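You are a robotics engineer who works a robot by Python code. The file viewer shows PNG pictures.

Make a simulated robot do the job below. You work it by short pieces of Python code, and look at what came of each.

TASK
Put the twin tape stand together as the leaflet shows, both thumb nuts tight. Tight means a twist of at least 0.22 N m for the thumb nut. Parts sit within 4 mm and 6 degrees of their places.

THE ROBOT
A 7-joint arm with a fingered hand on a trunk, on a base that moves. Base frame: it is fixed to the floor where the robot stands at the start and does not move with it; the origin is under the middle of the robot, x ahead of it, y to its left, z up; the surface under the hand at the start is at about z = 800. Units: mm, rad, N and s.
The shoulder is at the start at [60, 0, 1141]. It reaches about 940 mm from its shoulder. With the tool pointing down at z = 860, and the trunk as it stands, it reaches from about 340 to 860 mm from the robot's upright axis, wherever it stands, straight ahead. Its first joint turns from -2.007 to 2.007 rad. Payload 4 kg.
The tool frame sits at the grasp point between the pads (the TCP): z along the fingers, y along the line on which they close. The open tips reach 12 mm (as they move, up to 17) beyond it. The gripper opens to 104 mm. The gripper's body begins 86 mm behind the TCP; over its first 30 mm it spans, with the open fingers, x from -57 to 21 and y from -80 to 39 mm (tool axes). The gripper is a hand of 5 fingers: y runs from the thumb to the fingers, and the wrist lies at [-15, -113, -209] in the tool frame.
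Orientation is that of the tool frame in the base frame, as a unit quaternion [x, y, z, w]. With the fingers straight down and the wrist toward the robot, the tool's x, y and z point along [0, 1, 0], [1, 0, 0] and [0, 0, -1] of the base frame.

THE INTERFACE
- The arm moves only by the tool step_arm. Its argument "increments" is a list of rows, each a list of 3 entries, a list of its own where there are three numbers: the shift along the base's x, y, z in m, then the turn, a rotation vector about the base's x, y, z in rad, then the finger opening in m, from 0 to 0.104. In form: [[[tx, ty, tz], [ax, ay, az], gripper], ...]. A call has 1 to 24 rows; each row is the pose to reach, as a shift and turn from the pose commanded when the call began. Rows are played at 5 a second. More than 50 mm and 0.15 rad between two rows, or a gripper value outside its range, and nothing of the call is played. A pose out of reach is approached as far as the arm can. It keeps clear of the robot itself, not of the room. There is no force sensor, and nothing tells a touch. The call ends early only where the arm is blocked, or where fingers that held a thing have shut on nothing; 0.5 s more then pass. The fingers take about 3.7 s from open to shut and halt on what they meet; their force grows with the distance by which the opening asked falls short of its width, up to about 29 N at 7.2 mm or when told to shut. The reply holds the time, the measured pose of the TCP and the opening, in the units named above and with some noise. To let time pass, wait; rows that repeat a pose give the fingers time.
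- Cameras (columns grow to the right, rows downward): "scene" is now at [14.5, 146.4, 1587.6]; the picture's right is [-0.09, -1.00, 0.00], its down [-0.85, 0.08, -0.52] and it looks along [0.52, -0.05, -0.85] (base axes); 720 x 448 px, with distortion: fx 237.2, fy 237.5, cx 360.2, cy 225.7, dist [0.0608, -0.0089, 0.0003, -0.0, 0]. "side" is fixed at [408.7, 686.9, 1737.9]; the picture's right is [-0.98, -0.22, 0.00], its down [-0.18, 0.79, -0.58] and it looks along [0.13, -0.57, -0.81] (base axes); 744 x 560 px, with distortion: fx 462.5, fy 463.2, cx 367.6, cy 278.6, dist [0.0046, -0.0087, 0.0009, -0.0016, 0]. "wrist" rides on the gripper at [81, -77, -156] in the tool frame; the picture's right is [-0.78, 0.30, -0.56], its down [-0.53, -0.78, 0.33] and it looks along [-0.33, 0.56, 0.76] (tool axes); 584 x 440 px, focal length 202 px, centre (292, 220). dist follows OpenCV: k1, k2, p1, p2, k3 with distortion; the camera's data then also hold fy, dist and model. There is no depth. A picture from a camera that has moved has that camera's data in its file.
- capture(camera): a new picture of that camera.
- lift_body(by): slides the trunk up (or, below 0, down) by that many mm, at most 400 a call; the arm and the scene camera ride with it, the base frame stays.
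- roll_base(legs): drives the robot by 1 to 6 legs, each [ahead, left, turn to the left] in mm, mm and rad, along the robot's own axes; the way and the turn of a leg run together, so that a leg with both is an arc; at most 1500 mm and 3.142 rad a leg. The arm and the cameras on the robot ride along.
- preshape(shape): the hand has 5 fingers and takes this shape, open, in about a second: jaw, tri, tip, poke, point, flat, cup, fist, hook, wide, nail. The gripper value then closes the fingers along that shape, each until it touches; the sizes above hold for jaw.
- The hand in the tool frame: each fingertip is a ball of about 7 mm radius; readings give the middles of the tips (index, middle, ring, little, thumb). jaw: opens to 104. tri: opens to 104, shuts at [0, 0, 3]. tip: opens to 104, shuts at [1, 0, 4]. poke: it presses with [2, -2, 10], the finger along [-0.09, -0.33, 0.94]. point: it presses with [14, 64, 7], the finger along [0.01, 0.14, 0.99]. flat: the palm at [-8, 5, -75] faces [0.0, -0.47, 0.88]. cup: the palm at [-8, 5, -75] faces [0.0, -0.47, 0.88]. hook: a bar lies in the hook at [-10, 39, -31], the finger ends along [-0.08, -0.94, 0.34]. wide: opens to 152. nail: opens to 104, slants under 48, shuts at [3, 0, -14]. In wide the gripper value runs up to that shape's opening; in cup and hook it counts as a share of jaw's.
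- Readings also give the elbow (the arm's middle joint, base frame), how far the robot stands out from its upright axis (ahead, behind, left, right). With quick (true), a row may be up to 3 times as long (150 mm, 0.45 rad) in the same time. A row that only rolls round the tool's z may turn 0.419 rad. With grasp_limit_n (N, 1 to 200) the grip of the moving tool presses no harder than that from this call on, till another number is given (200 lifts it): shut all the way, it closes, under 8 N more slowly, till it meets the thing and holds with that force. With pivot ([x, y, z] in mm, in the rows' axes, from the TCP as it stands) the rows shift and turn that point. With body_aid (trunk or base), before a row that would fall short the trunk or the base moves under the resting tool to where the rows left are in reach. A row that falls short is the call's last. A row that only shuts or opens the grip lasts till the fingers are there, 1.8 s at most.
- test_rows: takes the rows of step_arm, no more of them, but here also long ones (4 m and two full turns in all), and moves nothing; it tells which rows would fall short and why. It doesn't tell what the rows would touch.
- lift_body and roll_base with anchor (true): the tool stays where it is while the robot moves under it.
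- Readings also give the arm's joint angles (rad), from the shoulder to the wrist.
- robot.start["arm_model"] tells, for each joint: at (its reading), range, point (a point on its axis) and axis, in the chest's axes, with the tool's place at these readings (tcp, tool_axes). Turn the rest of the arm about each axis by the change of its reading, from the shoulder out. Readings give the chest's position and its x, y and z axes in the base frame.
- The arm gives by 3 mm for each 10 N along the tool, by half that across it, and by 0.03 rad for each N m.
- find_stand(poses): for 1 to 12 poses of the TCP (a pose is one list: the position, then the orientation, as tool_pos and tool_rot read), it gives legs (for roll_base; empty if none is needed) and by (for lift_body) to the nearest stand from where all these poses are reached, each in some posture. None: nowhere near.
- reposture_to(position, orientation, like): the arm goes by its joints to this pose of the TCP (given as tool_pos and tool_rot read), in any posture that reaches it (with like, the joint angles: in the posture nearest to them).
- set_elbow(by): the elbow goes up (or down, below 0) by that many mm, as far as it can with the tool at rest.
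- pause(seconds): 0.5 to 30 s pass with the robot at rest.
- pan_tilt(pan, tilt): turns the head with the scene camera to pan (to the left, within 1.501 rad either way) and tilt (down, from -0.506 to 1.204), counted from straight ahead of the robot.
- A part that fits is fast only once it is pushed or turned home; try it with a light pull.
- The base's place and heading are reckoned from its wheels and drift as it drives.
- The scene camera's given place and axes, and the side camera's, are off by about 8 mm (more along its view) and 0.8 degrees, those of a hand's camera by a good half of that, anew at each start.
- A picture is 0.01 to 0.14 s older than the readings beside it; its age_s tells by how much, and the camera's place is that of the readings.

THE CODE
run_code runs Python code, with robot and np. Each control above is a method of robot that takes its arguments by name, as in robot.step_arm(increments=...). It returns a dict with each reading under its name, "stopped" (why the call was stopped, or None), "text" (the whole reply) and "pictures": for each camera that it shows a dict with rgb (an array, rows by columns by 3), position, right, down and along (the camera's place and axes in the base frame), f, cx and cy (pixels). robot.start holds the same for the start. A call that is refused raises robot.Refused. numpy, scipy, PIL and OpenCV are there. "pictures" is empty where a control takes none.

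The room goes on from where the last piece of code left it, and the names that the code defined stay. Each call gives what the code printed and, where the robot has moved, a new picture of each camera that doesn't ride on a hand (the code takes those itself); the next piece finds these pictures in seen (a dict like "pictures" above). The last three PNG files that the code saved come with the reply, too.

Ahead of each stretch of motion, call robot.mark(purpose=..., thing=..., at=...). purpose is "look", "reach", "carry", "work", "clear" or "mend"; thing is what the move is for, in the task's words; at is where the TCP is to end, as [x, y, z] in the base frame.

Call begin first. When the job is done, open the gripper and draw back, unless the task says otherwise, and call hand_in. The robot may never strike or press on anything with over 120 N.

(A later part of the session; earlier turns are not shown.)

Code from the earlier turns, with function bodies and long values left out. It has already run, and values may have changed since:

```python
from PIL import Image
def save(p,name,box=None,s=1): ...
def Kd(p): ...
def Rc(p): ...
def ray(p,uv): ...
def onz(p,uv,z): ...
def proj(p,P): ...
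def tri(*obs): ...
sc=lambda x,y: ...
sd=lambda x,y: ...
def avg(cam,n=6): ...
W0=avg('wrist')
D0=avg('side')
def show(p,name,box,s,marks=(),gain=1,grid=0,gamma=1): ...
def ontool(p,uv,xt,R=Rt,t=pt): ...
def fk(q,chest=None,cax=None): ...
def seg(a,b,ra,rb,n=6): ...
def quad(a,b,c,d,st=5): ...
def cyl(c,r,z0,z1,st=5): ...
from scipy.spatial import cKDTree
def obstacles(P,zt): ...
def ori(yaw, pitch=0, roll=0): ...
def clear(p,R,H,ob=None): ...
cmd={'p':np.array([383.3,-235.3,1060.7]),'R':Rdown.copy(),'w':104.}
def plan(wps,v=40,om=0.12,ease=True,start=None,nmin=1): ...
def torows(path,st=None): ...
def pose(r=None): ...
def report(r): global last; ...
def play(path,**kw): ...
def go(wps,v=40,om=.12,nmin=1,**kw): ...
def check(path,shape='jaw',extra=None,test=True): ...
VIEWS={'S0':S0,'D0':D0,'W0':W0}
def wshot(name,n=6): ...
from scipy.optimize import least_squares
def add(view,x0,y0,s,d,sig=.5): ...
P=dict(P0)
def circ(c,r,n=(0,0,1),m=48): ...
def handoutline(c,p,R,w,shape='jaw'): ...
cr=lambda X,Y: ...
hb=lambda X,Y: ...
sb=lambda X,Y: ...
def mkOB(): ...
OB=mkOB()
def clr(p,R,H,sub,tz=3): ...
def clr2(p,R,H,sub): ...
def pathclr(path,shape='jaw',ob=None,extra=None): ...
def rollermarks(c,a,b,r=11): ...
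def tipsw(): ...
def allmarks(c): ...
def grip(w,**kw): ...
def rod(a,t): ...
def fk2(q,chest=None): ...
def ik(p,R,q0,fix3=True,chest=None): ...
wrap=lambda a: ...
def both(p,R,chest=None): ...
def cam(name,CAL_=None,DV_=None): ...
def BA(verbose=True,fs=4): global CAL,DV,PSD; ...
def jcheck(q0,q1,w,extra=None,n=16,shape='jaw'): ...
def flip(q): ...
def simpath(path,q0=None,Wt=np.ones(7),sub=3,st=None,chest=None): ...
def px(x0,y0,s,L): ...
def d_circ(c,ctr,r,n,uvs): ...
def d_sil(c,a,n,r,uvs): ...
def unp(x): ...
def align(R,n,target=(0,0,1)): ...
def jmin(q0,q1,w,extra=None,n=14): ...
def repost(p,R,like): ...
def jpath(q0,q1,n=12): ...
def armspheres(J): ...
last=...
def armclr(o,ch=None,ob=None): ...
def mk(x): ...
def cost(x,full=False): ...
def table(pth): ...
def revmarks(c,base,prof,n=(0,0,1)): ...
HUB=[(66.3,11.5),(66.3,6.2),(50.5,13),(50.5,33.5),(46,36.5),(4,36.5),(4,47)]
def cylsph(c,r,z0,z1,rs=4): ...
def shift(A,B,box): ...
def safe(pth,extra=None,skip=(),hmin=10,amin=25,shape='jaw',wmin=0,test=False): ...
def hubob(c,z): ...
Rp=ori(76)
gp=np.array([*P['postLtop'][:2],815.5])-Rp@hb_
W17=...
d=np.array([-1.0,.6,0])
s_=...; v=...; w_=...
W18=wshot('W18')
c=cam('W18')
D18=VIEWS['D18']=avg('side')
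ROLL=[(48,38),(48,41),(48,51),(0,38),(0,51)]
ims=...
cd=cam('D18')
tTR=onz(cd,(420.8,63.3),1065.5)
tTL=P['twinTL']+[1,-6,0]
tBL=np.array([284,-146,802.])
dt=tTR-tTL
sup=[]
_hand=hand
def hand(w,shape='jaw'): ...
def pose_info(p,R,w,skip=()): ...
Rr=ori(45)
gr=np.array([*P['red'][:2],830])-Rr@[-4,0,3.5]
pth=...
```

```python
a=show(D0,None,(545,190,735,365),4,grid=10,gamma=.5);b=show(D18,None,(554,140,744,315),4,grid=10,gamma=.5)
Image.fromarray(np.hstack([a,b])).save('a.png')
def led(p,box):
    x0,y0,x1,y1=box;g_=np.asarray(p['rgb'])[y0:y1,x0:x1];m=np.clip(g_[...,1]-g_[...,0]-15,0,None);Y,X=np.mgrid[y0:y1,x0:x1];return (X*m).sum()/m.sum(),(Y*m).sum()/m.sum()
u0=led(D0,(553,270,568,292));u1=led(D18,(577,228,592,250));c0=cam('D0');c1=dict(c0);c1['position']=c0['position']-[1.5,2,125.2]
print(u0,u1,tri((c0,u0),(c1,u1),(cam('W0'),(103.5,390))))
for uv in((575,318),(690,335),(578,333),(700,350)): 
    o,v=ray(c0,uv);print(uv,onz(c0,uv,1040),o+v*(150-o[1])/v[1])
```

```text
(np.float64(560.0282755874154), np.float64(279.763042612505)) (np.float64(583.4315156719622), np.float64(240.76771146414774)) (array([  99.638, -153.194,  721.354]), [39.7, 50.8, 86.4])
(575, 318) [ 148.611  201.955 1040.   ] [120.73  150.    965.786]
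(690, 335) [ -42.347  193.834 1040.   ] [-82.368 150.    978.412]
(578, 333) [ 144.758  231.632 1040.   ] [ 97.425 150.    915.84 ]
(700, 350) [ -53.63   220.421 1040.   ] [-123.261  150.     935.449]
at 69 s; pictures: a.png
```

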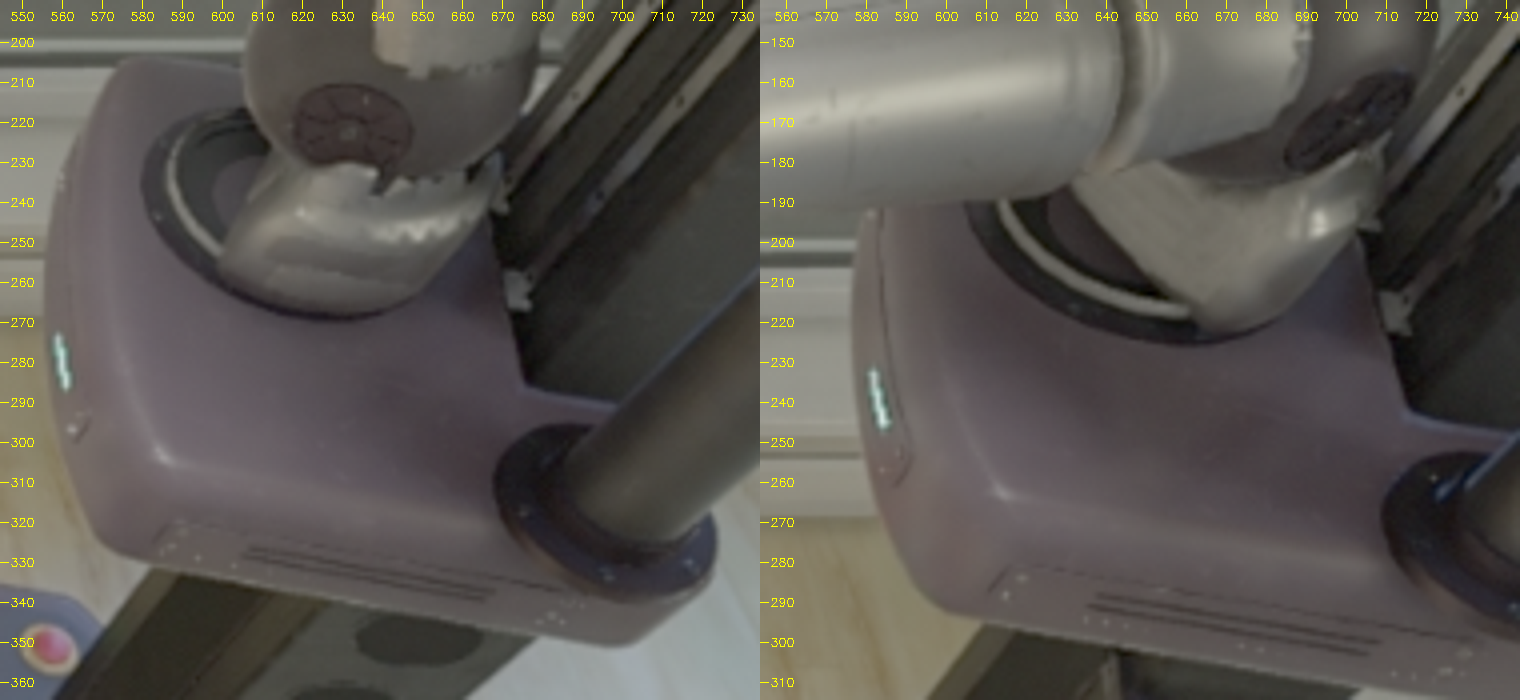

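```python
for n,a,b in(('led',u0,u1),('botFL',(571,327.5),(595,292)),('topFL',(586,305),(614,262.5)),('screw',(562.7,296.8),(586.7,258)),('screwR',(560,235),(582,193))): print(n,tri((c0,a),(c1,b)))
cs=cam('S0')
for uv in((347,325),(365,312),(400,303),(428,301)): print(onz(cs,uv,1030))
print(gr+Rr@[86,-85,-168])
```

```text
led (array([147.994,  67.484, 971.233]), [1.1, 1.1])
botFL (array([121.434, 158.499, 943.83 ]), [0.5, 0.5])
topFL (array([ 126.279,  164.104, 1032.833]), [0.9, 0.9])
screw (array([146.93 , 114.696, 978.896]), [0.5, 0.5])
screwR (array([150.774, -42.107, 986.297]), [1.1, 1.1])
[ 117.625  169.215 1030.   ]
[ 140.018  127.919 1030.   ]
[ 151.671   47.492 1030.   ]
[ 150.336  -15.87  1030.   ]
[ 203.256  -35.264 1001.5  ]
at 69 s; pictures: none, as the robot has not moved
```

```python
robot.mark(purpose='reach',thing='red tape roll',at=gr.round().tolist())
play(pth)
r=robot.preshape(shape='wide');cmd['w']=152;report(r);print(r['fingertips'])
W19=wshot('W19');c=cam('W19')
ROLL=[(48,38),(48,41),(48,52),(0,38),(0,52)]
show(W19,'a.png',(0,0,584,440),2,revmarks(c,[*P['red'][:2],800],ROLL)+[allmarks(c),proj(c,tipsw())],grid=20,gamma=.7)
```

```text
t 74.2 pos [324.1 -33.6 897.6] err [-0.072  2.372 -0.9  ] roterr [-0.002  0.001 -0.   ] w 102.4 stopped None 
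  q [1.452, 1.368, 0.766, 2.32, -2.464, 0.243, 0.559] elbow [103.9, -338.5, 1337.5] chest [1.5, -0.8, 1265.2]
t 75.1 pos [324.3 -33.5 897.6] err [ 0.128  2.472 -0.9  ] roterr [-0.002  0.001  0.001] w 150.6 stopped None 
  q [1.452, 1.368, 0.766, 2.32, -2.464, 0.243, 0.56] elbow [103.9, -338.5, 1337.5] chest [1.4, -0.8, 1265.2]
[[5.5, 82.2, -12.8], [-12.6, 82.2, -12.6], [-27.3, 80.0, -13.6], [-45.2, 76.2, -34.8], [0.3, -84.2, -15.3]]
at 75 s; pictures: scene, side, a.png
```

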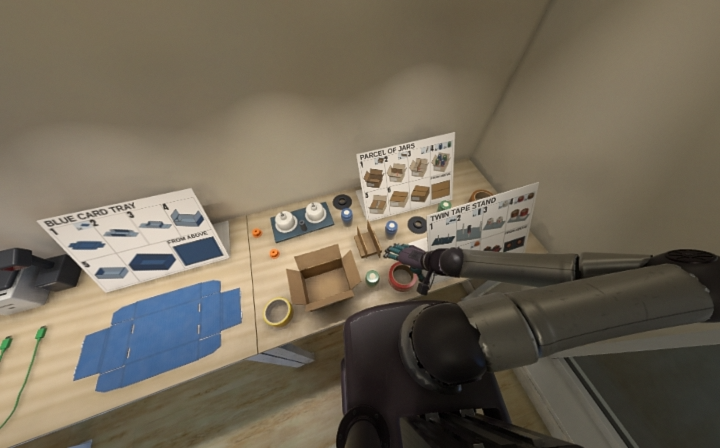

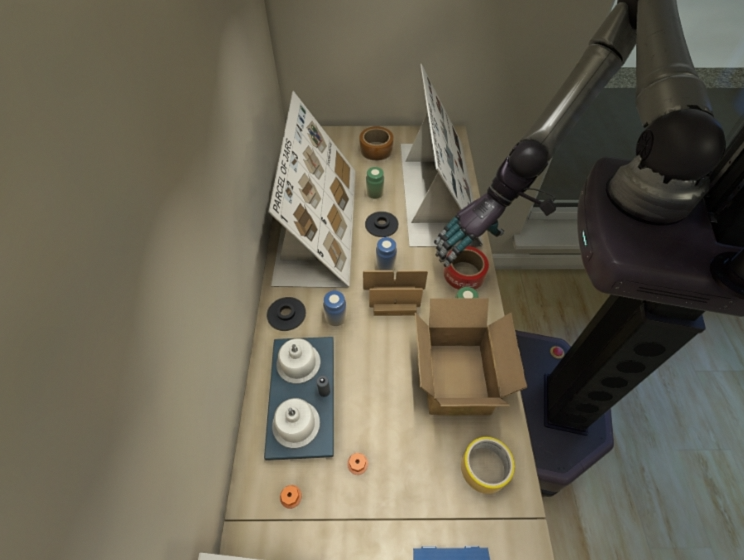

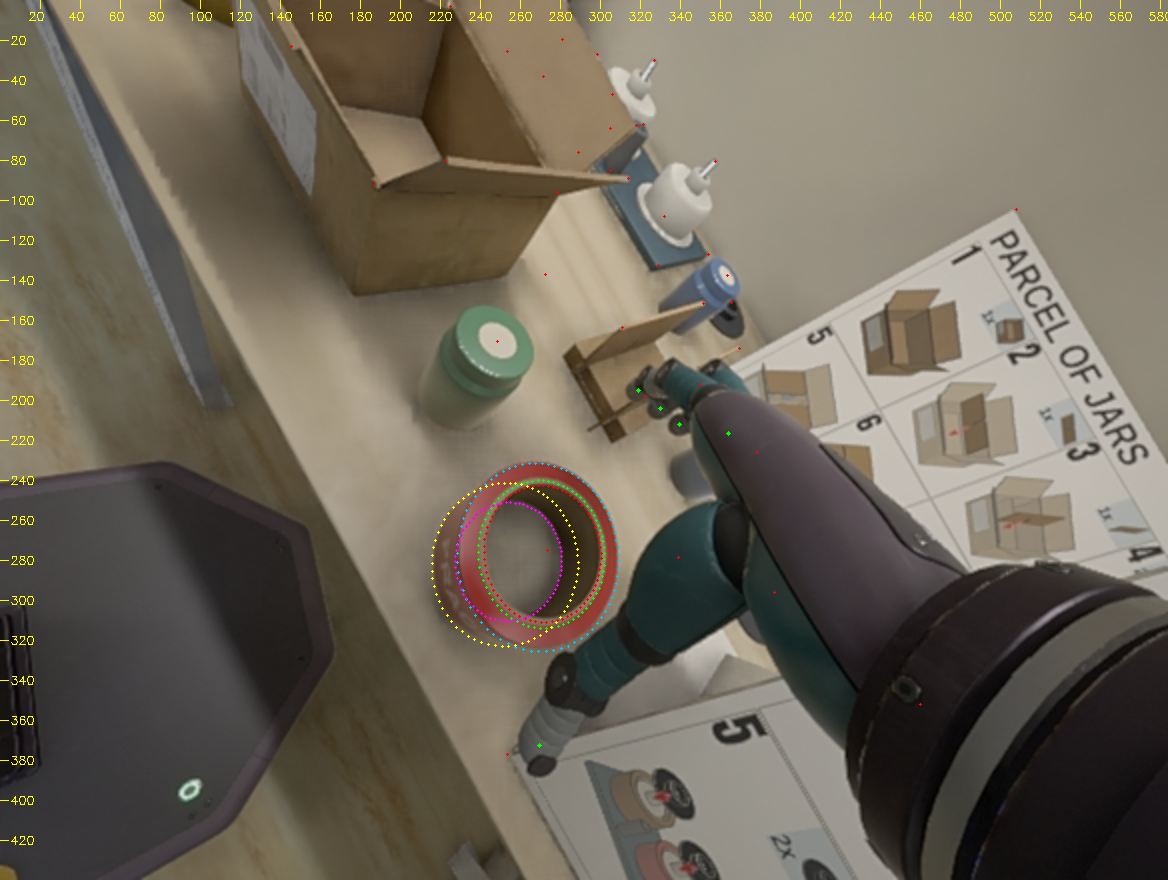

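```python
from scipy.ndimage import map_coordinates,gaussian_filter
def edgepts(c,ctr,r,n,m=72,rng_=3.,mask=None,thr=4):
    X=circ(ctr,r,n,m);q=proj(c,X);t=np.roll(q,-1,0)-np.roll(q,1,0);nn=np.c_[t[:,1],-t[:,0]];nn/=np.linalg.norm(nn,axis=1)[:,None]
    s=np.arange(-rng_-1,rng_+1.01,.25);im=np.asarray(c['rgb'],float);out=[]
    U=q[:,None,:]+s[None,:,None]*nn[:,None,:]
    V=np.stack([map_coordinates(im[...,k],[U[...,1],U[...,0]],order=1,mode='nearest') for k in range(3)],-1)
    G=np.linalg.norm(V[:,8:]-V[:,:-8],axis=2)/2;ss=s[4:-4]
    for i in range(m):
        if not(3<q[i,0]<im.shape[1]-4 and 3<q[i,1]<im.shape[0]-4) or (mask is not None and not mask(q[i],X[i])): continue
        j=np.argmax(G[i])
        if G[i,j]<thr or j in(0,len(ss)-1): continue
        w_=np.clip(G[i]-.7*G[i,j],0,None)*(np.abs(ss-ss[j])<1.3);out.append(q[i]+nn[i]*(w_@ss)/w_.sum())
    return np.array(out).reshape(-1,2)
def fitrev(obs,base,n=(0,0,1),sz=.3,st=.002,rng_=3.,it=3,sr=.5):
    base=np.array(base,float);n0=np.array(n,float);K=sorted({h for _,L,_ in obs for h in L});x=np.zeros(5+len(K))
    def un(x): N=n0+[x[3],x[4],0];return base+x[:3],N/np.linalg.norm(N)
    for k in range(it):
        B,N=un(x);E=[(c,h,edgepts(c,B+h[0]*N,h[1]+x[5+K.index(h)],N,rng_=rng_ if k==0 else 2,mask=mk_)) for c,L,mk_ in obs for h in L]
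        def res(x):
            B,N=un(x);return np.concatenate([d_circ(c,B+h[0]*N,h[1]+x[5+K.index(h)],N,e)/.6 for c,h,e in E]+[[x[2]/sz],x[3:5]/st,x[5:]/sr])
        s=least_squares(res,x,loss='soft_l1',f_scale=.8,diff_step=None,x_scale=[1,1,1,.02,.02]+[1]*len(K));x=s.x
    B,N=un(x);print('fit',B.round(2),'tilt deg',np.degrees(N[:2]).round(1),'dr',dict(zip(K,x[5:].round(2))),'n',[len(e) for _,_,e in E],'mad',np.median(np.abs(s.fun)).round(2));return B,N
B,N=fitrev([(cam('W19'),[(48,38),(48,52)],None),(cam('W0'),[(48,38),(48,52)],None),(cam('D0'),[(48,38),(48,52)],None)],[*P['red'][:2],800],sz=1,rng_=2)
P['red']=B+[0,0,48]
gr=np.array([*P['red'][:2],834])-Rr@[-4,0,3.5];e=pose()[0]-cmd['p'];e[2]=0
go([(gr-e*.7+[0,0,30],Rr,134),(gr-e*.7,Rr,128)],v=18)
W20=wshot('W20');c=cam('W20');D20=VIEWS['D20']=avg('side');cd=cam('D20');print(last['fingertips'])
show(W20,'a.png',(200,170,400,370),5,revmarks(c,B,ROLL)+[proj(c,tipsw())],grid=10,gamma=.6)
show(D20,'b.png',(420,200,530,300),8,[proj(cd,tipsw())],grid=10,gamma=.6)
```

```text
fit [327.18 -37.73 799.75] tilt deg [0.2 0. ] dr {(48, 38): np.float64(-0.27), (48, 52): np.float64(-0.36)} n [63, 70, 58, 72, 72, 61] mad 0.46
t 76.8 pos [323.8 -36.5 836.9] err [-0.46   0.136 -0.6  ] roterr [-0.002  0.001  0.001] w 129.1 stopped None 
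  q [1.485, 1.581, 0.7, 2.199, -2.51, 0.286, 0.428] elbow [88.6, -346.4, 1261.9] chest [1.0, -1.2, 1265.7]
[[6.2, 68.5, -4.0], [-11.0, 69.9, -3.0], [-27.3, 72.0, -7.7], [-42.4, 67.3, -27.4], [-0.1, -71.0, -5.1]]
at 77 s; pictures: scene, side, a.png, b.png
```

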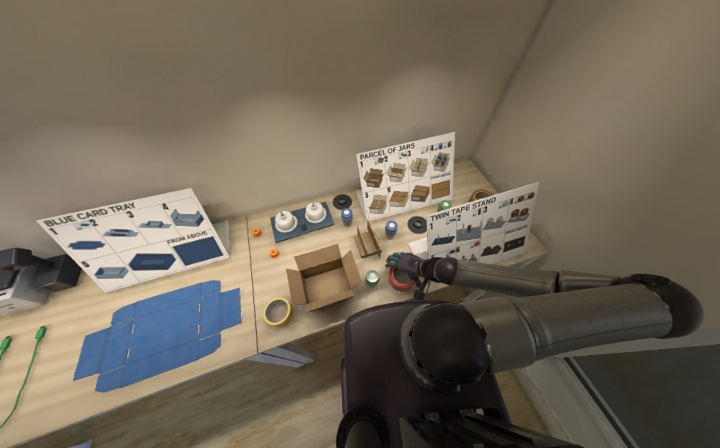

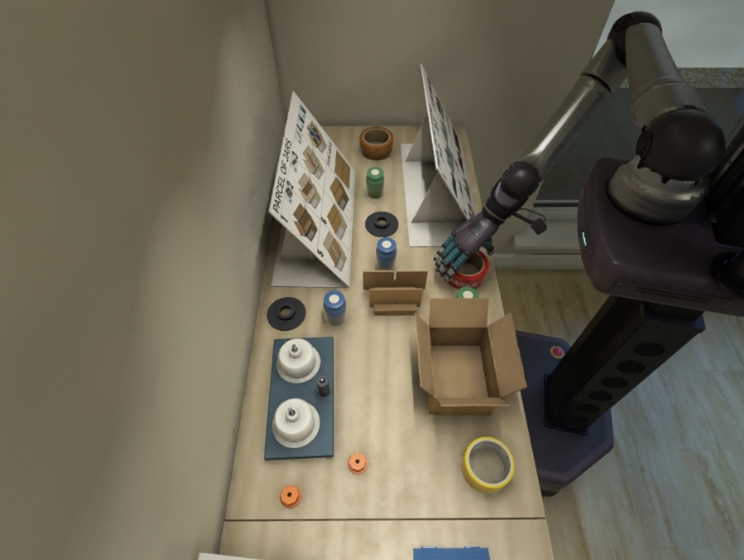

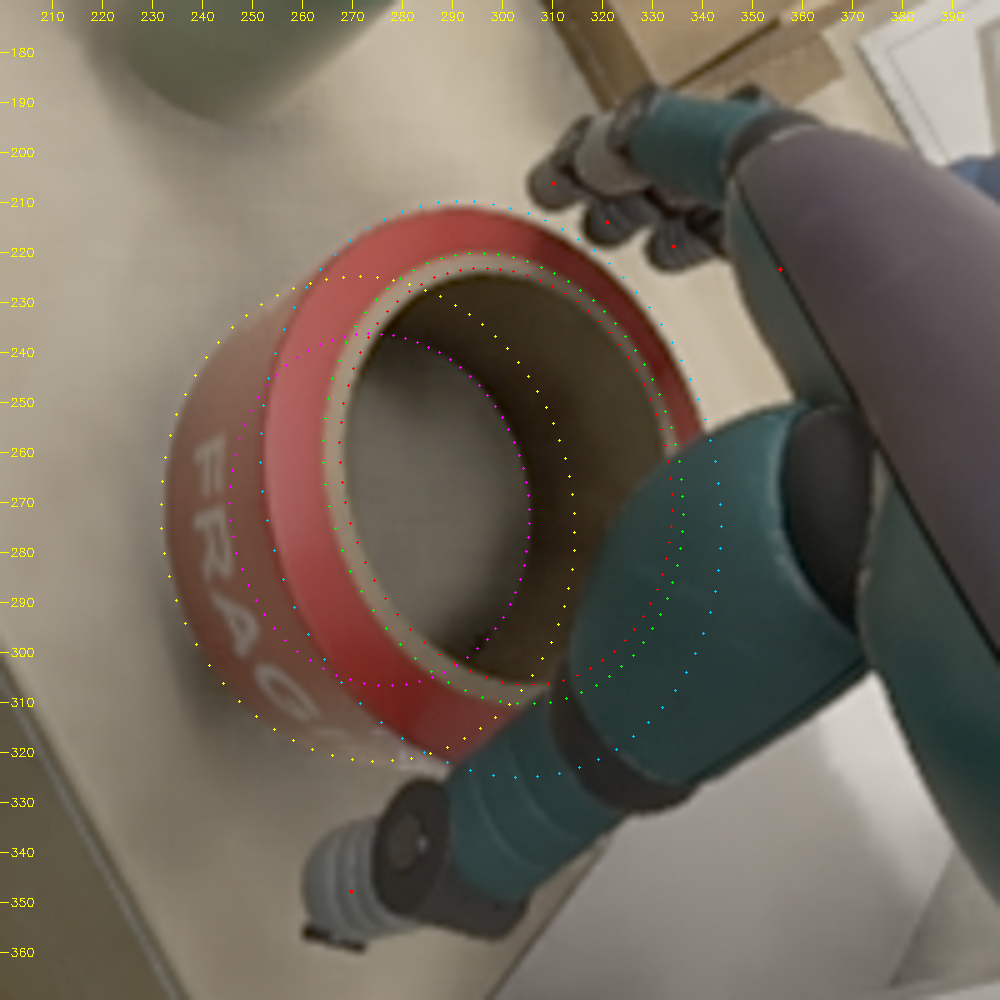

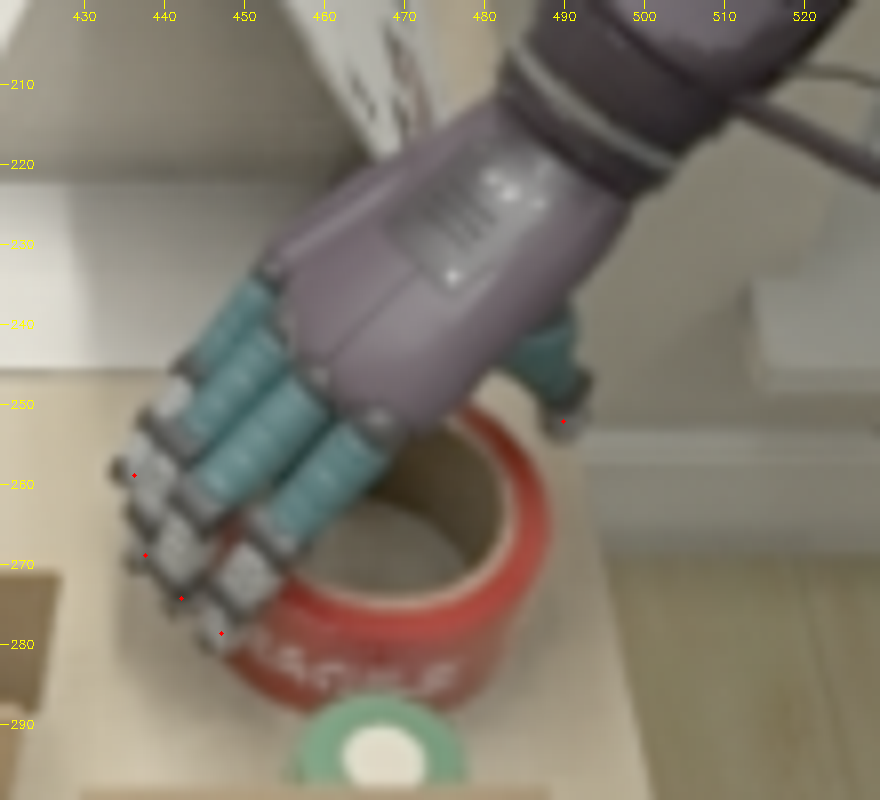

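```python
grip(90,grasp_limit_n=22)
W21=wshot('W21');c=cam('W21')
def nothumb(q,X): return not(q[0]>310 and q[1]>252) and q[1]<312
B,N=fitrev([(c,[(48,38),(48,51.6)],nothumb)],B,sz=1,st=.02)
p_,R_=pose();rb_=R_.T@(B-p_);print(rb_)
exl=np.vstack([cylsph(rb_,52,rb_[2]-8,rb_[2]),cylsph(rb_,52,rb_[2]-48,rb_[2]-40)])
Rp=ori(68);gp=np.array([*P['postRtop'][:2],819.3])-Rp@rb_
OB.pop('red')
pth=plan([(cmd['p']+[4,6,50],Rr),([365,5,985],ori(47)),([450,115,1020],ori(54)),([580,240,995],ori(64)),(gp+[0,0,95],Rp),(gp+[0,0,60],Rp)],v=36)
ok=safe(pth,extra=exl,wmin=104);safe(pth+[(gp,Rp,104)],wmin=104)
show(W21,'a.png',(200,170,400,370),4,revmarks(c,B,ROLL,N)+[proj(c,tipsw())],grid=10,gamma=.6)
```

```text
t 78.3 pos [324.7 -35.9 839.3] err [0.44  0.736 1.8  ] roterr [ 0.006 -0.002 -0.   ] w 102.8 stopped None 
  q [1.484, 1.576, 0.702, 2.199, -2.506, 0.278, 0.429] elbow [91.8, -348.3, 1263.7] chest [0.9, -1.1, 1265.8]
  tips [[5.9, 59.6, 1.4], [-12.5, 56.6, 3.5], [-27.4, 53.0, -0.1], [-43.6, 50.9, -16.5], [0.5, -57.8, 2.3]]
fit [328.07 -38.14 799.98] tilt deg [ 0.6 -0.1] dr {(48, 38): np.float64(-0.05), (48, 51.6): np.float64(0.23)} n [41, 39] mad 0.3
[-4.059  0.584 39.311]
19 rows arm (inf, 'rflap') hand (17.2, 'hubR') limit 0.28 err 0.001 q [-0.28  1.28  0.07  1.04 -2.27 -0.57  1.55] elbow [ 382.   93. 1365.]
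20 rows arm (100.7, 'parcel') hand (11.6, 'hubR') limit 0.28 err 0.001 q [-0.27  1.43  0.1   0.94 -2.26 -0.53  1.5 ] elbow [ 394.   92. 1316.]
at 78 s; pictures: scene, side, a.png
```

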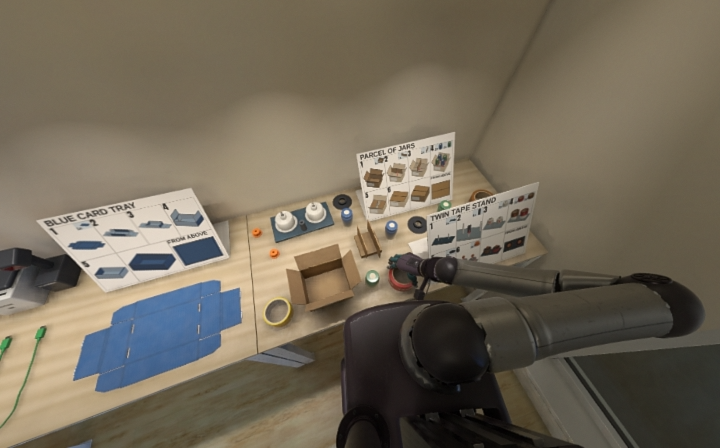

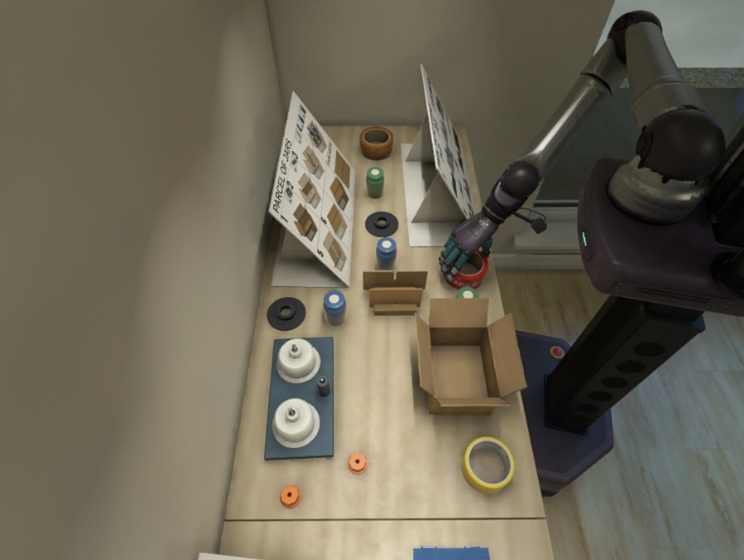

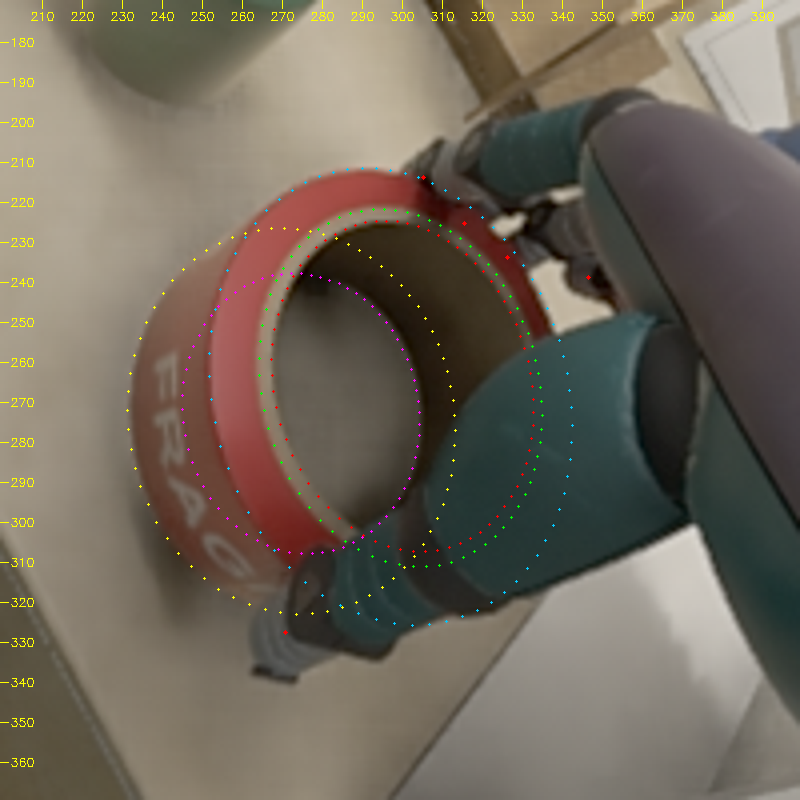

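```python
robot.mark(purpose='carry',thing='red tape roll onto the right hub',at=gp.round().tolist())
play(pth);print(last['fingertips'])
W22=wshot('W22');c=cam('W22');D22=VIEWS['D22']=avg('side');cd=cam('D22')
p_,R_=pose();B0=p_+R_@rb_
B,N=fitrev([(c,[(48,38),(48,51.6)],nothumb),(c,[(0,51.8)],lambda q,X:q[0]<255),(c,[(0,38)],lambda q,X:q[0]>285 and q[1]<285)],B0,sz=2,st=.05,rng_=4)
print(B0,P['postRtop'])
show(W22,'a.png',(200,170,400,370),5,revmarks(c,B,ROLL,N)+revmarks(c,P['postRbot'],[(66,11.5),(83,4)]),grid=10,gamma=.6)
show(D22,'b.png',(250,300,340,390),10,revmarks(cd,B,ROLL,N),grid=10,gamma=.8)
```

```text
t 83.3 pos [650.8 294.9 920. ] err [-0.532  0.253  1.389] roterr [-0.002 -0.002 -0.   ] w 98.5 stopped None 
  q [-0.276, 1.271, 0.079, 1.061, -2.271, -0.555, 1.538] elbow [381.2, 92.4, 1369.1] chest [3.6, 1.4, 1266.5]
[[5.6, 56.8, 2.4], [-11.2, 56.1, 4.2], [-27.0, 53.2, 0.5], [-43.6, 50.9, -16.5], [0.5, -57.8, 2.3]]
fit [655.55 293.81 880.83] tilt deg [-0.8  0.7] dr {(0, 38): np.float64(0.06), (0, 51.8): np.float64(-0.05), (48, 38): np.float64(3.06), (48, 51.6): np.float64(0.02)} n [45, 40, 23, 19] mad 0.28
[654.844 293.827 880.697] [655.314 293.668 898.249]
at 83 s; pictures: scene, side, a.png, b.png
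```

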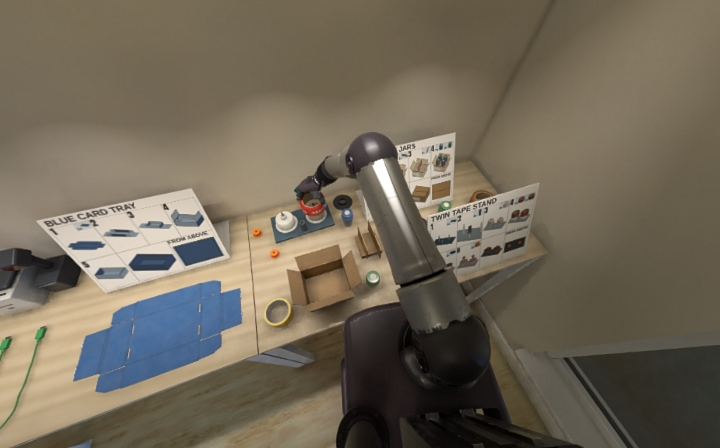

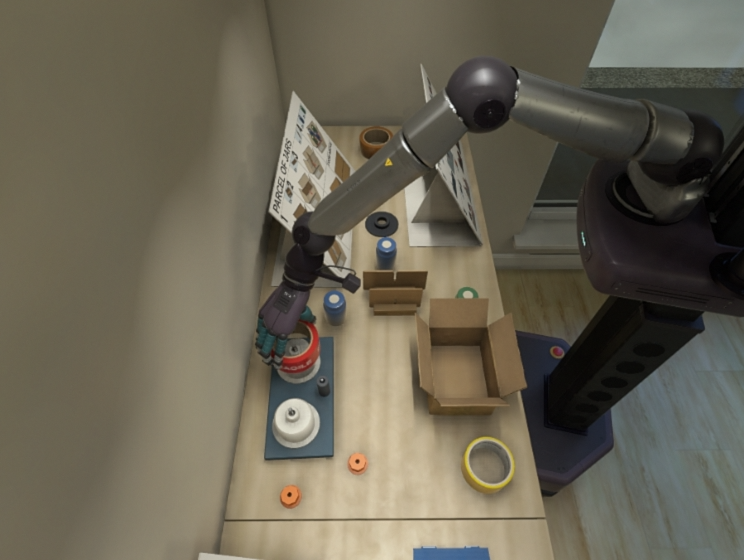

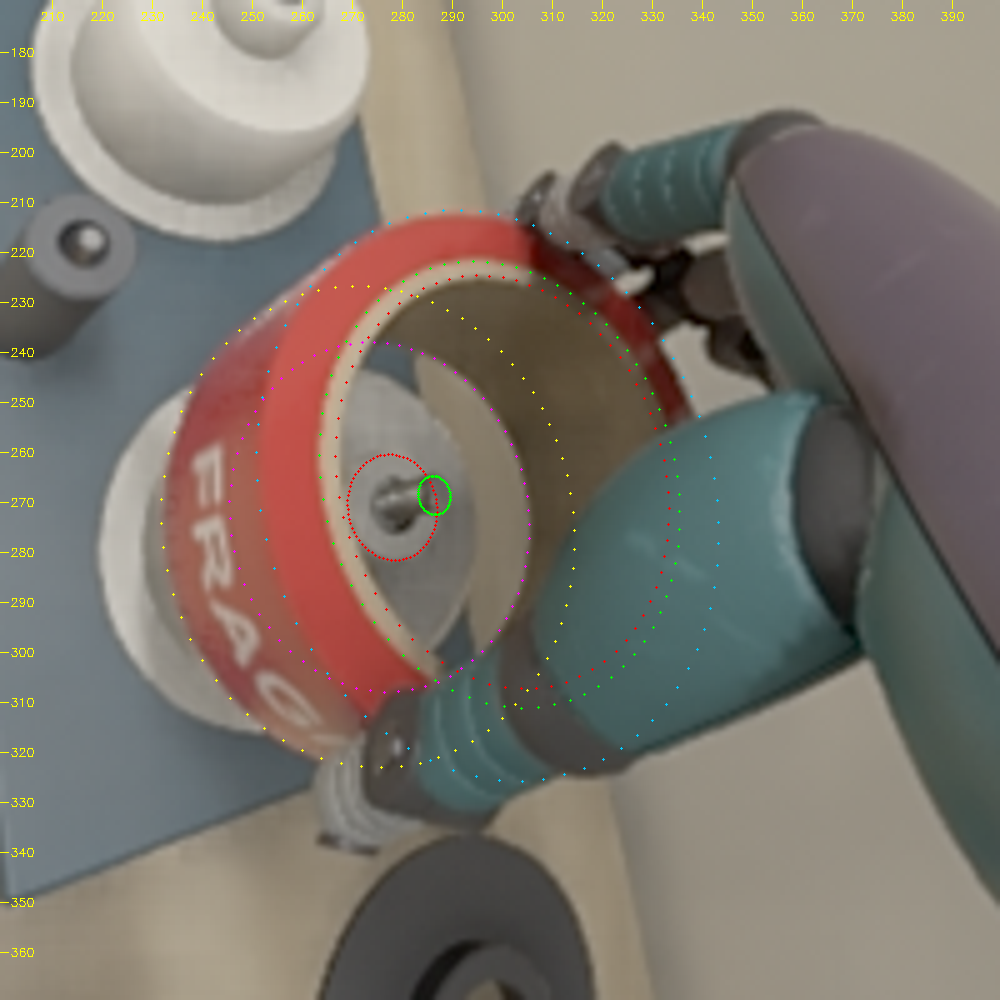

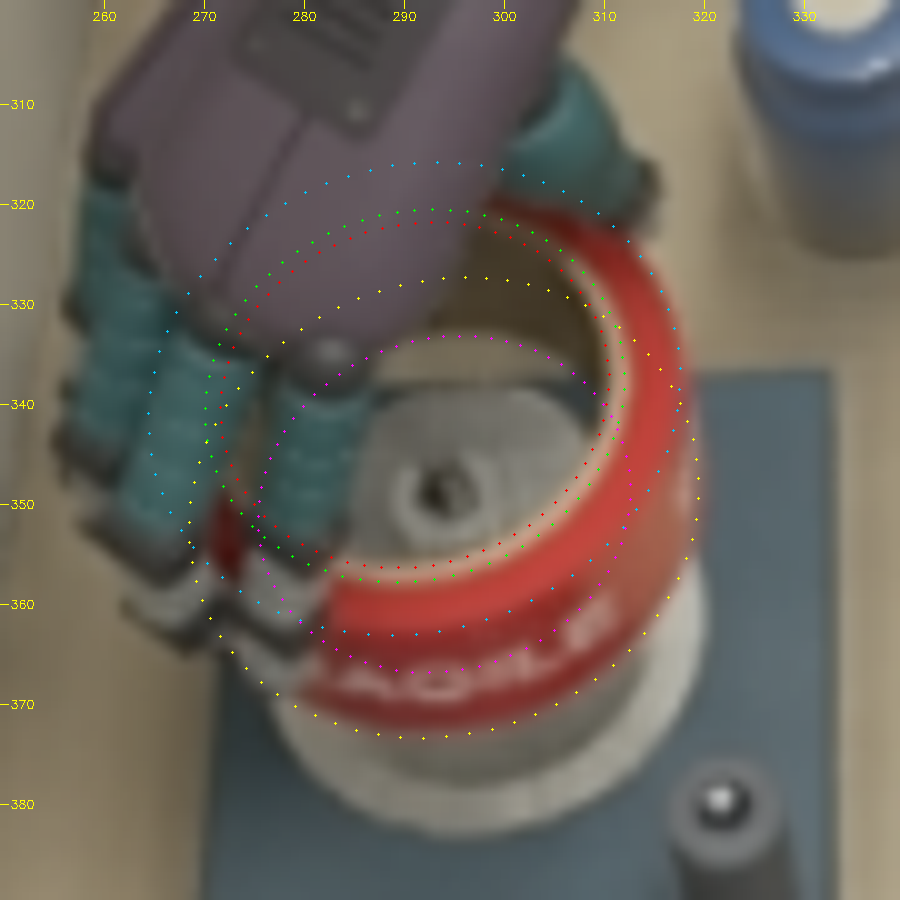

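```python
go([(cmd['p']+[0,0,-28],Rp)],v=9)
w_=avg('wrist',2);s_,v=shift(W22,w_,(236,235,268,305));print(s_,v)
if np.abs(s_).max()<=1 and (pose()[0]-cmd['p'])[2]<3:
    go([([*cmd['p'][:2],gp[2]-1],Rp)],v=14)
    w_=avg('wrist',2);s_,v=shift(W22,w_,(236,235,268,305));print(s_,v)
    if np.abs(s_).max()<=2:
        robot.mark(purpose='clear',thing='red tape roll',at=(cmd['p']+[0,0,60]).round().tolist())
        grip(116)
W23=wshot('W23');c=cam('W23')
B,N=fitrev([(c,[(48,41),(48,51.6)],nothumb),(c,[(0,51.8)],lambda q,X:q[0]<255)],P['postRbot']+[0,0,4],sz=2,st=.05,rng_=2)
show(W23,'a.png',(200,170,400,370),4,revmarks(c,P['postRbot']+[0,0,4],ROLL),grid=10,gamma=.6)
```

```text
t 84.7 pos [651.3 294.7 890.5] err [-0.032  0.053 -0.111] roterr [-0.002 -0.002 -0.   ] w 98.5 stopped None 
  q [-0.274, 1.337, 0.082, 1.016, -2.251, -0.543, 1.508] elbow [385.2, 95.1, 1348.7] chest [3.7, 1.5, 1266.5]
[0 0] 0.97
t 86.0 pos [650.9 294.2 858.7] err [-0.432 -0.447  1.089] roterr [-0.001 -0.004 -0.   ] w 104.1 stopped None 
  q [-0.272, 1.417, 0.089, 0.958, -2.229, -0.529, 1.47] elbow [395.1, 93.4, 1321.0] chest [3.3, 1.2, 1266.6]
[0 0] 0.93
t 87.2 pos [651.9 295.8 857.6] err [ 0.568  1.153 -0.011] roterr [-0.004  0.001 -0.   ] w 114.2 stopped None 
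  q [-0.274, 1.421, 0.087, 0.955, -2.229, -0.529, 1.473] elbow [392.6, 93.5, 1321.1] chest [3.5, 1.4, 1266.5]
  tips [[5.4, 63.9, -0.1], [-11.2, 63.6, 1.0], [-26.8, 65.6, -3.3], [-41.7, 60.9, -22.0], [0.7, -66.2, -0.3]]
fit [655.56 294.63 819.46] tilt deg [0.7 0.1] dr {(0, 51.8): np.float64(-0.51), (48, 41): np.float64(0.2), (48, 51.6): np.float64(0.52)} n [43, 42, 22] mad 0.21
at 87 s; pictures: scene, side, a.png
```

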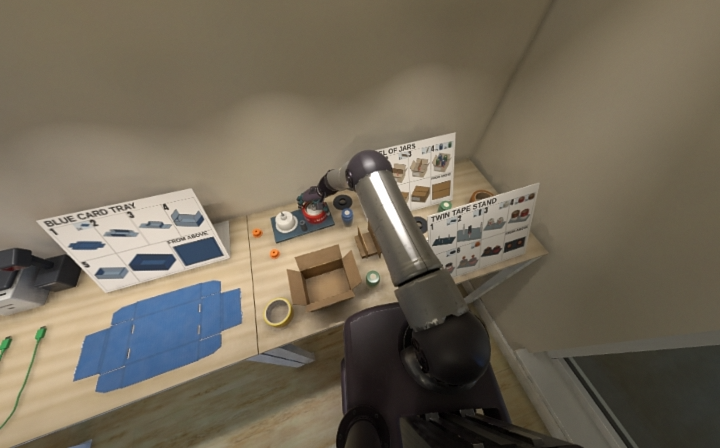

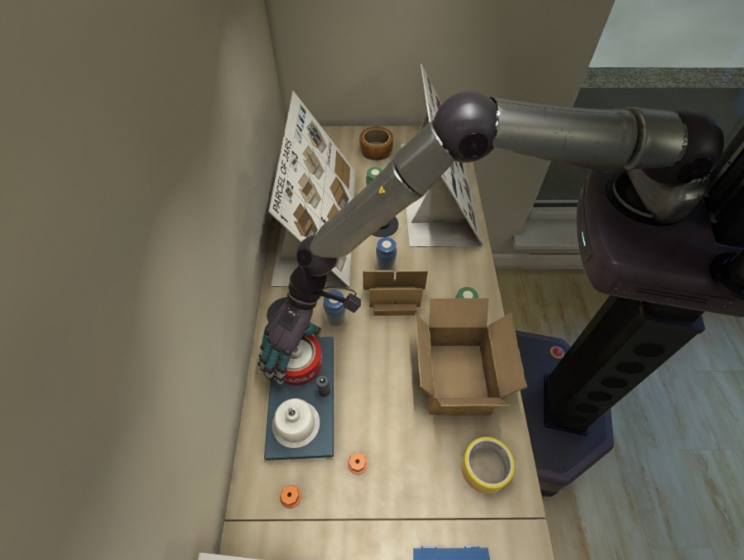

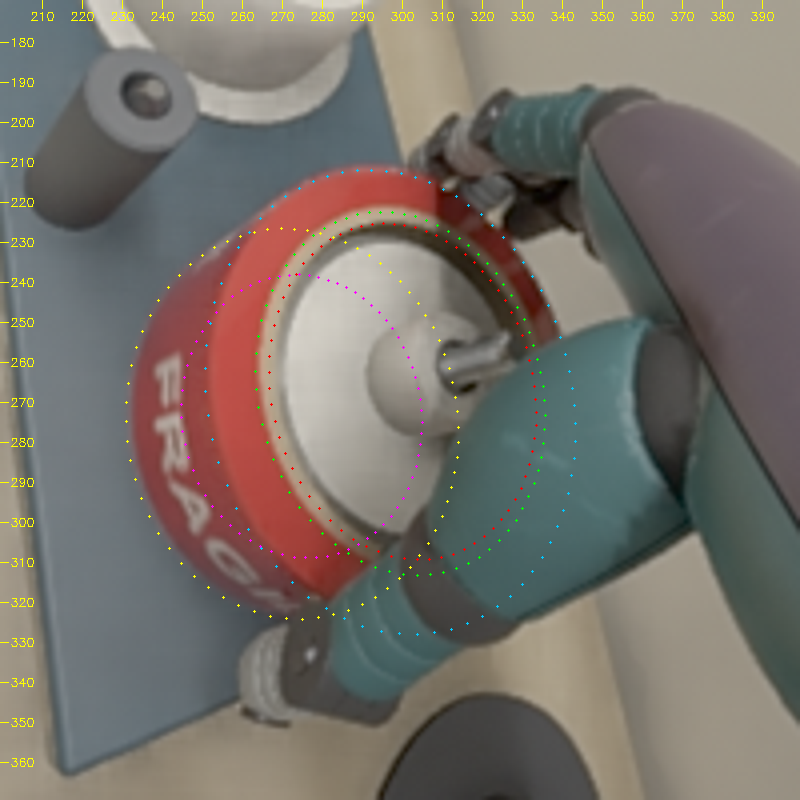

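```python
OB['rollR']=cKDTree(np.vstack([cyl(P['postRtop'],52,819,868),circ([*P['postRtop'][:2],868],44)]))
tb=onz(cam('D0'),(400,125.5),800);print('table end',tb)
eu=np.array([.975,.222,0]);OB['wall2']=cKDTree(quad(tb-eu*900,tb+eu*400,tb+eu*400+[0,0,800],tb-eu*900+[0,0,800],12))
for n in('postRtop','postLtop'):
    print(n,[(yw,clr2(np.array([*P[n][:2],895])-ori(yw)@[-2.5,0,3.5],ori(yw),hand(46),{k:OB[k] for k in('wall','parcel','tray','fflap')})[0]) for yw in range(-80,131,15)])
def stroke(n,y0,y1,z=896,n_=None):
    ys=np.linspace(y0,y1,n_ or int(abs(y1-y0)/8)+1);return [(np.array([*P[n][:2],z])-ori(y)@[-2.5,0,3.5],ori(y),40) for y in ys]
for ch in([2,1,1266],[102,1,1266],[132,1,1266],[162,1,1266],[132,-50,1266],[132,1,1200]):
    ch=np.array(ch,float);print('--',ch)
    for yw in(-92,-80,-70):
        R=ori(yw);p=np.array([*P['brown'][:2],834])-R@[-4,0,3.5];a,b,e=both(p,R,ch);print(' brown',yw,armclr([(a,0)],ch),a,e)
    for n in('postRtop','postLtop'):
        s=stroke(n,100,-45);a,b,e=both(s[0][0],s[0][1],ch)
        for q0 in(a,flip(a)):
            o=simpath(s+s[::-1]+s,q0,chest=ch,sub=2);Q=np.array([x[0] for x in o])
            print(' ',n,'err',round(max(x[1] for x in o),3),'maxstep',np.abs(np.diff(Q,axis=0)).max().round(2),'q3',Q[:,2].min().round(2),Q[:,2].max().round(2),'q5',Q[:,4].min().round(2),Q[:,4].max().round(2),'q6',Q[0,5].round(2),Q[-1,5].round(2),armclr(o[::3],ch))
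```

```text
table end [ 591.357 -600.253  800.   ]
postRtop [(-80, -11.5), (-65, 13.0), (-50, 42.2), (-35, 55.8), (-20, 51.4), (-5, 47.9), (10, 43.9), (25, 41.3), (40, 38.1), (55, 36.0), (70, 37.4), (85, 42.8), (100, 49.0), (115, 20.0), (130, -6.1)]
postLtop [(-80, -1.9), (-65, 22.6), (-50, 51.8), (-35, 65.3), (-20, 60.8), (-5, 57.4), (10, 53.4), (25, 50.9), (40, 47.6), (55, 45.4), (70, 46.9), (85, 52.4), (100, 58.6), (115, 29.5), (130, 3.5)]
-- [   2.    1. 1266.]
 brown -92 (4.7, 'twin') [ 0.55  1.77  0.    0.24 -0.71  0.9   1.44] 0.021
 brown -80 (5.8, 'twin') [ 0.57  1.74  0.    0.3  -0.7   0.76  1.26] 0.0
 brown -70 (-1.3, 'twin') [ 0.6   1.67  0.    0.47 -0.7   0.58  1.14] 0.0
  postRtop err 0.001 maxstep 0.41 q3 -1.4 0.04 q5 0.74 1.48 q6 1.1 1.02 (47.1, 'wall')
  postRtop err 1.05 maxstep 0.46 q3 -2.02 0.04 q5 -2.4 -0.96 q6 -1.1 -1.26 (47.1, 'wall')
  postLtop err 0.001 maxstep 0.31 q3 -1.44 0.01 q5 0.72 1.12 q6 1.05 1.34 (56.6, 'wall')
  postLtop err 1.268 maxstep 4.76 q3 -2.19 2.57 q5 -2.42 2.86 q6 -1.05 1.49 (15.5, 'rflap')
-- [ 102.    1. 1266.]
 brown -92 (56.4, 'twin') [ 0.64  1.48  0.    0.9  -1.02  0.62  1.78] 0.0
 brown -80 (44.1, 'twin') [ 0.67  1.44  0.    0.99 -1.15  0.46  1.73] 0.0
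 brown -70 (28.2, 'twin') [ 0.7   1.42  0.    1.05 -1.27  0.32  1.69] 0.0
  postRtop err 0.001 maxstep 0.55 q3 -0.67 0.26 q5 0.93 2.86 q6 0.83 -0.7 (47.1, 'wall')
  postRtop err 0.001 maxstep 0.55 q3 -0.87 1.31 q5 -2.21 0.37 q6 -0.83 0.71 (47.0, 'wall')
  postLtop err 0.001 maxstep 0.36 q3 -0.03 0.78 q5 0.96 1.63 q6 0.75 -1.42 (56.6, 'wall')
  postLtop err 0.001 maxstep 0.37 q3 -0.03 0.78 q5 -2.18 -1.51 q6 -0.75 1.42 (56.6, 'wall')
-- [ 132.    1. 1266.]
 brown -92 (67.2, 'twin') [ 0.67  1.42  0.    1.04 -1.13  0.57  1.89] 0.0
 brown -80 (50.1, 'twin') [ 0.7   1.39  0.    1.12 -1.32  0.41  1.88] 0.0
 brown -70 (38.4, 'twin') [ 0.73  1.37  0.    1.16 -1.51  0.29  1.91] 0.0
  postRtop err 0.001 maxstep 0.39 q3 -0.83 0.25 q5 1.01 2.86 q6 0.78 -0.67 (47.1, 'wall')
  postRtop err 0.001 maxstep 0.7 q3 -0.96 1.28 q5 -2.37 0.54 q6 -0.78 1.68 (47.0, 'wall')
  postLtop err 0.001 maxstep 0.55 q3 -0.54 0.23 q5 1.04 2.86 q6 0.69 -1.0 (56.6, 'wall')
  postLtop err 0.001 maxstep 0.6 q3 -0.76 1.25 q5 -2.17 0.17 q6 -0.69 1.54 (56.6, 'wall')
-- [ 162.    1. 1266.]
 brown -92 (74.1, 'twin') [ 0.7   1.38  0.    1.15 -1.26  0.52  2.01] 0.0
 brown -80 (53.5, 'twin') [ 0.74  1.35  0.    1.23 -1.5   0.38  2.05] 0.0
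 brown -70 (40.7, 'twin') [ 0.77  1.34  0.    1.26 -1.78  0.27  2.15] 0.0
  postRtop err 0.001 maxstep 0.38 q3 -0.96 0.22 q5 1.09 2.86 q6 0.73 -0.64 (47.1, 'wall')
  postRtop err 0.001 maxstep 0.72 q3 -1.03 1.37 q5 -2.44 0.69 q6 -0.73 1.81 (47.0, 'wall')
  postLtop err 0.001 maxstep 0.43 q3 -0.73 0.2 q5 1.13 2.86 q6 0.64 -0.97 (56.6, 'wall')
  postLtop err 0.001 maxstep 0.77 q3 -0.88 1.21 q5 -2.25 0.35 q6 -0.64 1.62 (56.6, 'wall')
-- [ 132.  -50. 1266.]
 brown -92 (70.3, 'twin') [ 0.59  1.37  0.    1.19 -1.23  0.57  2.08] 0.0
 brown -80 (52.0, 'twin') [ 0.63  1.34  0.    1.26 -1.48  0.44  2.13] 0.0
 brown -70 (38.8, 'twin') [ 0.66  1.32  0.    1.31 -1.74  0.33  2.22] 0.0
  postRtop err 0.001 maxstep 0.42 q3 -0.68 0.26 q5 1.0 2.86 q6 0.76 -0.81 (47.1, 'wall')
  postRtop err 0.001 maxstep 0.75 q3 -0.87 1.28 q5 -2.26 0.34 q6 -0.76 1.58 (47.0, 'wall')
  postLtop err 0.001 maxstep 0.28 q3 -0.05 0.59 q5 0.97 1.89 q6 0.7 -1.4 (56.6, 'wall')
  postLtop err 0.001 maxstep 0.28 q3 -0.05 0.59 q5 -2.17 -1.25 q6 -0.7 1.4 (56.6, 'wall')
-- [ 132.    1. 1200.]
 brown -92 (62.8, 'twin') [ 0.67  1.26  0.    1.15 -1.07  0.59  1.81] 0.0
 brown -80 (46.5, 'twin') [ 0.7   1.23  0.    1.23 -1.2   0.43  1.76] 0.0
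 brown -70 (34.0, 'twin') [ 0.73  1.21  0.    1.27 -1.33  0.3   1.72] 0.0
  postRtop err 0.001 maxstep 0.43 q3 -0.6 0.19 q5 0.94 2.86 q6 0.82 -0.73 (47.1, 'wall')
  postRtop err 0.001 maxstep 0.65 q3 -0.83 1.32 q5 -2.2 0.2 q6 -0.82 1.48 (47.0, 'wall')
  postLtop err 0.001 maxstep 0.31 q3 -0.02 0.54 q5 0.96 1.95 q6 0.73 -1.34 (56.6, 'wall')
  postLtop err 0.001 maxstep 0.31 q3 -0.02 0.53 q5 -2.18 -1.19 q6 -0.73 1.34 (56.6, 'wall')
at 87 s; pictures: none, as the robot has not moved
```

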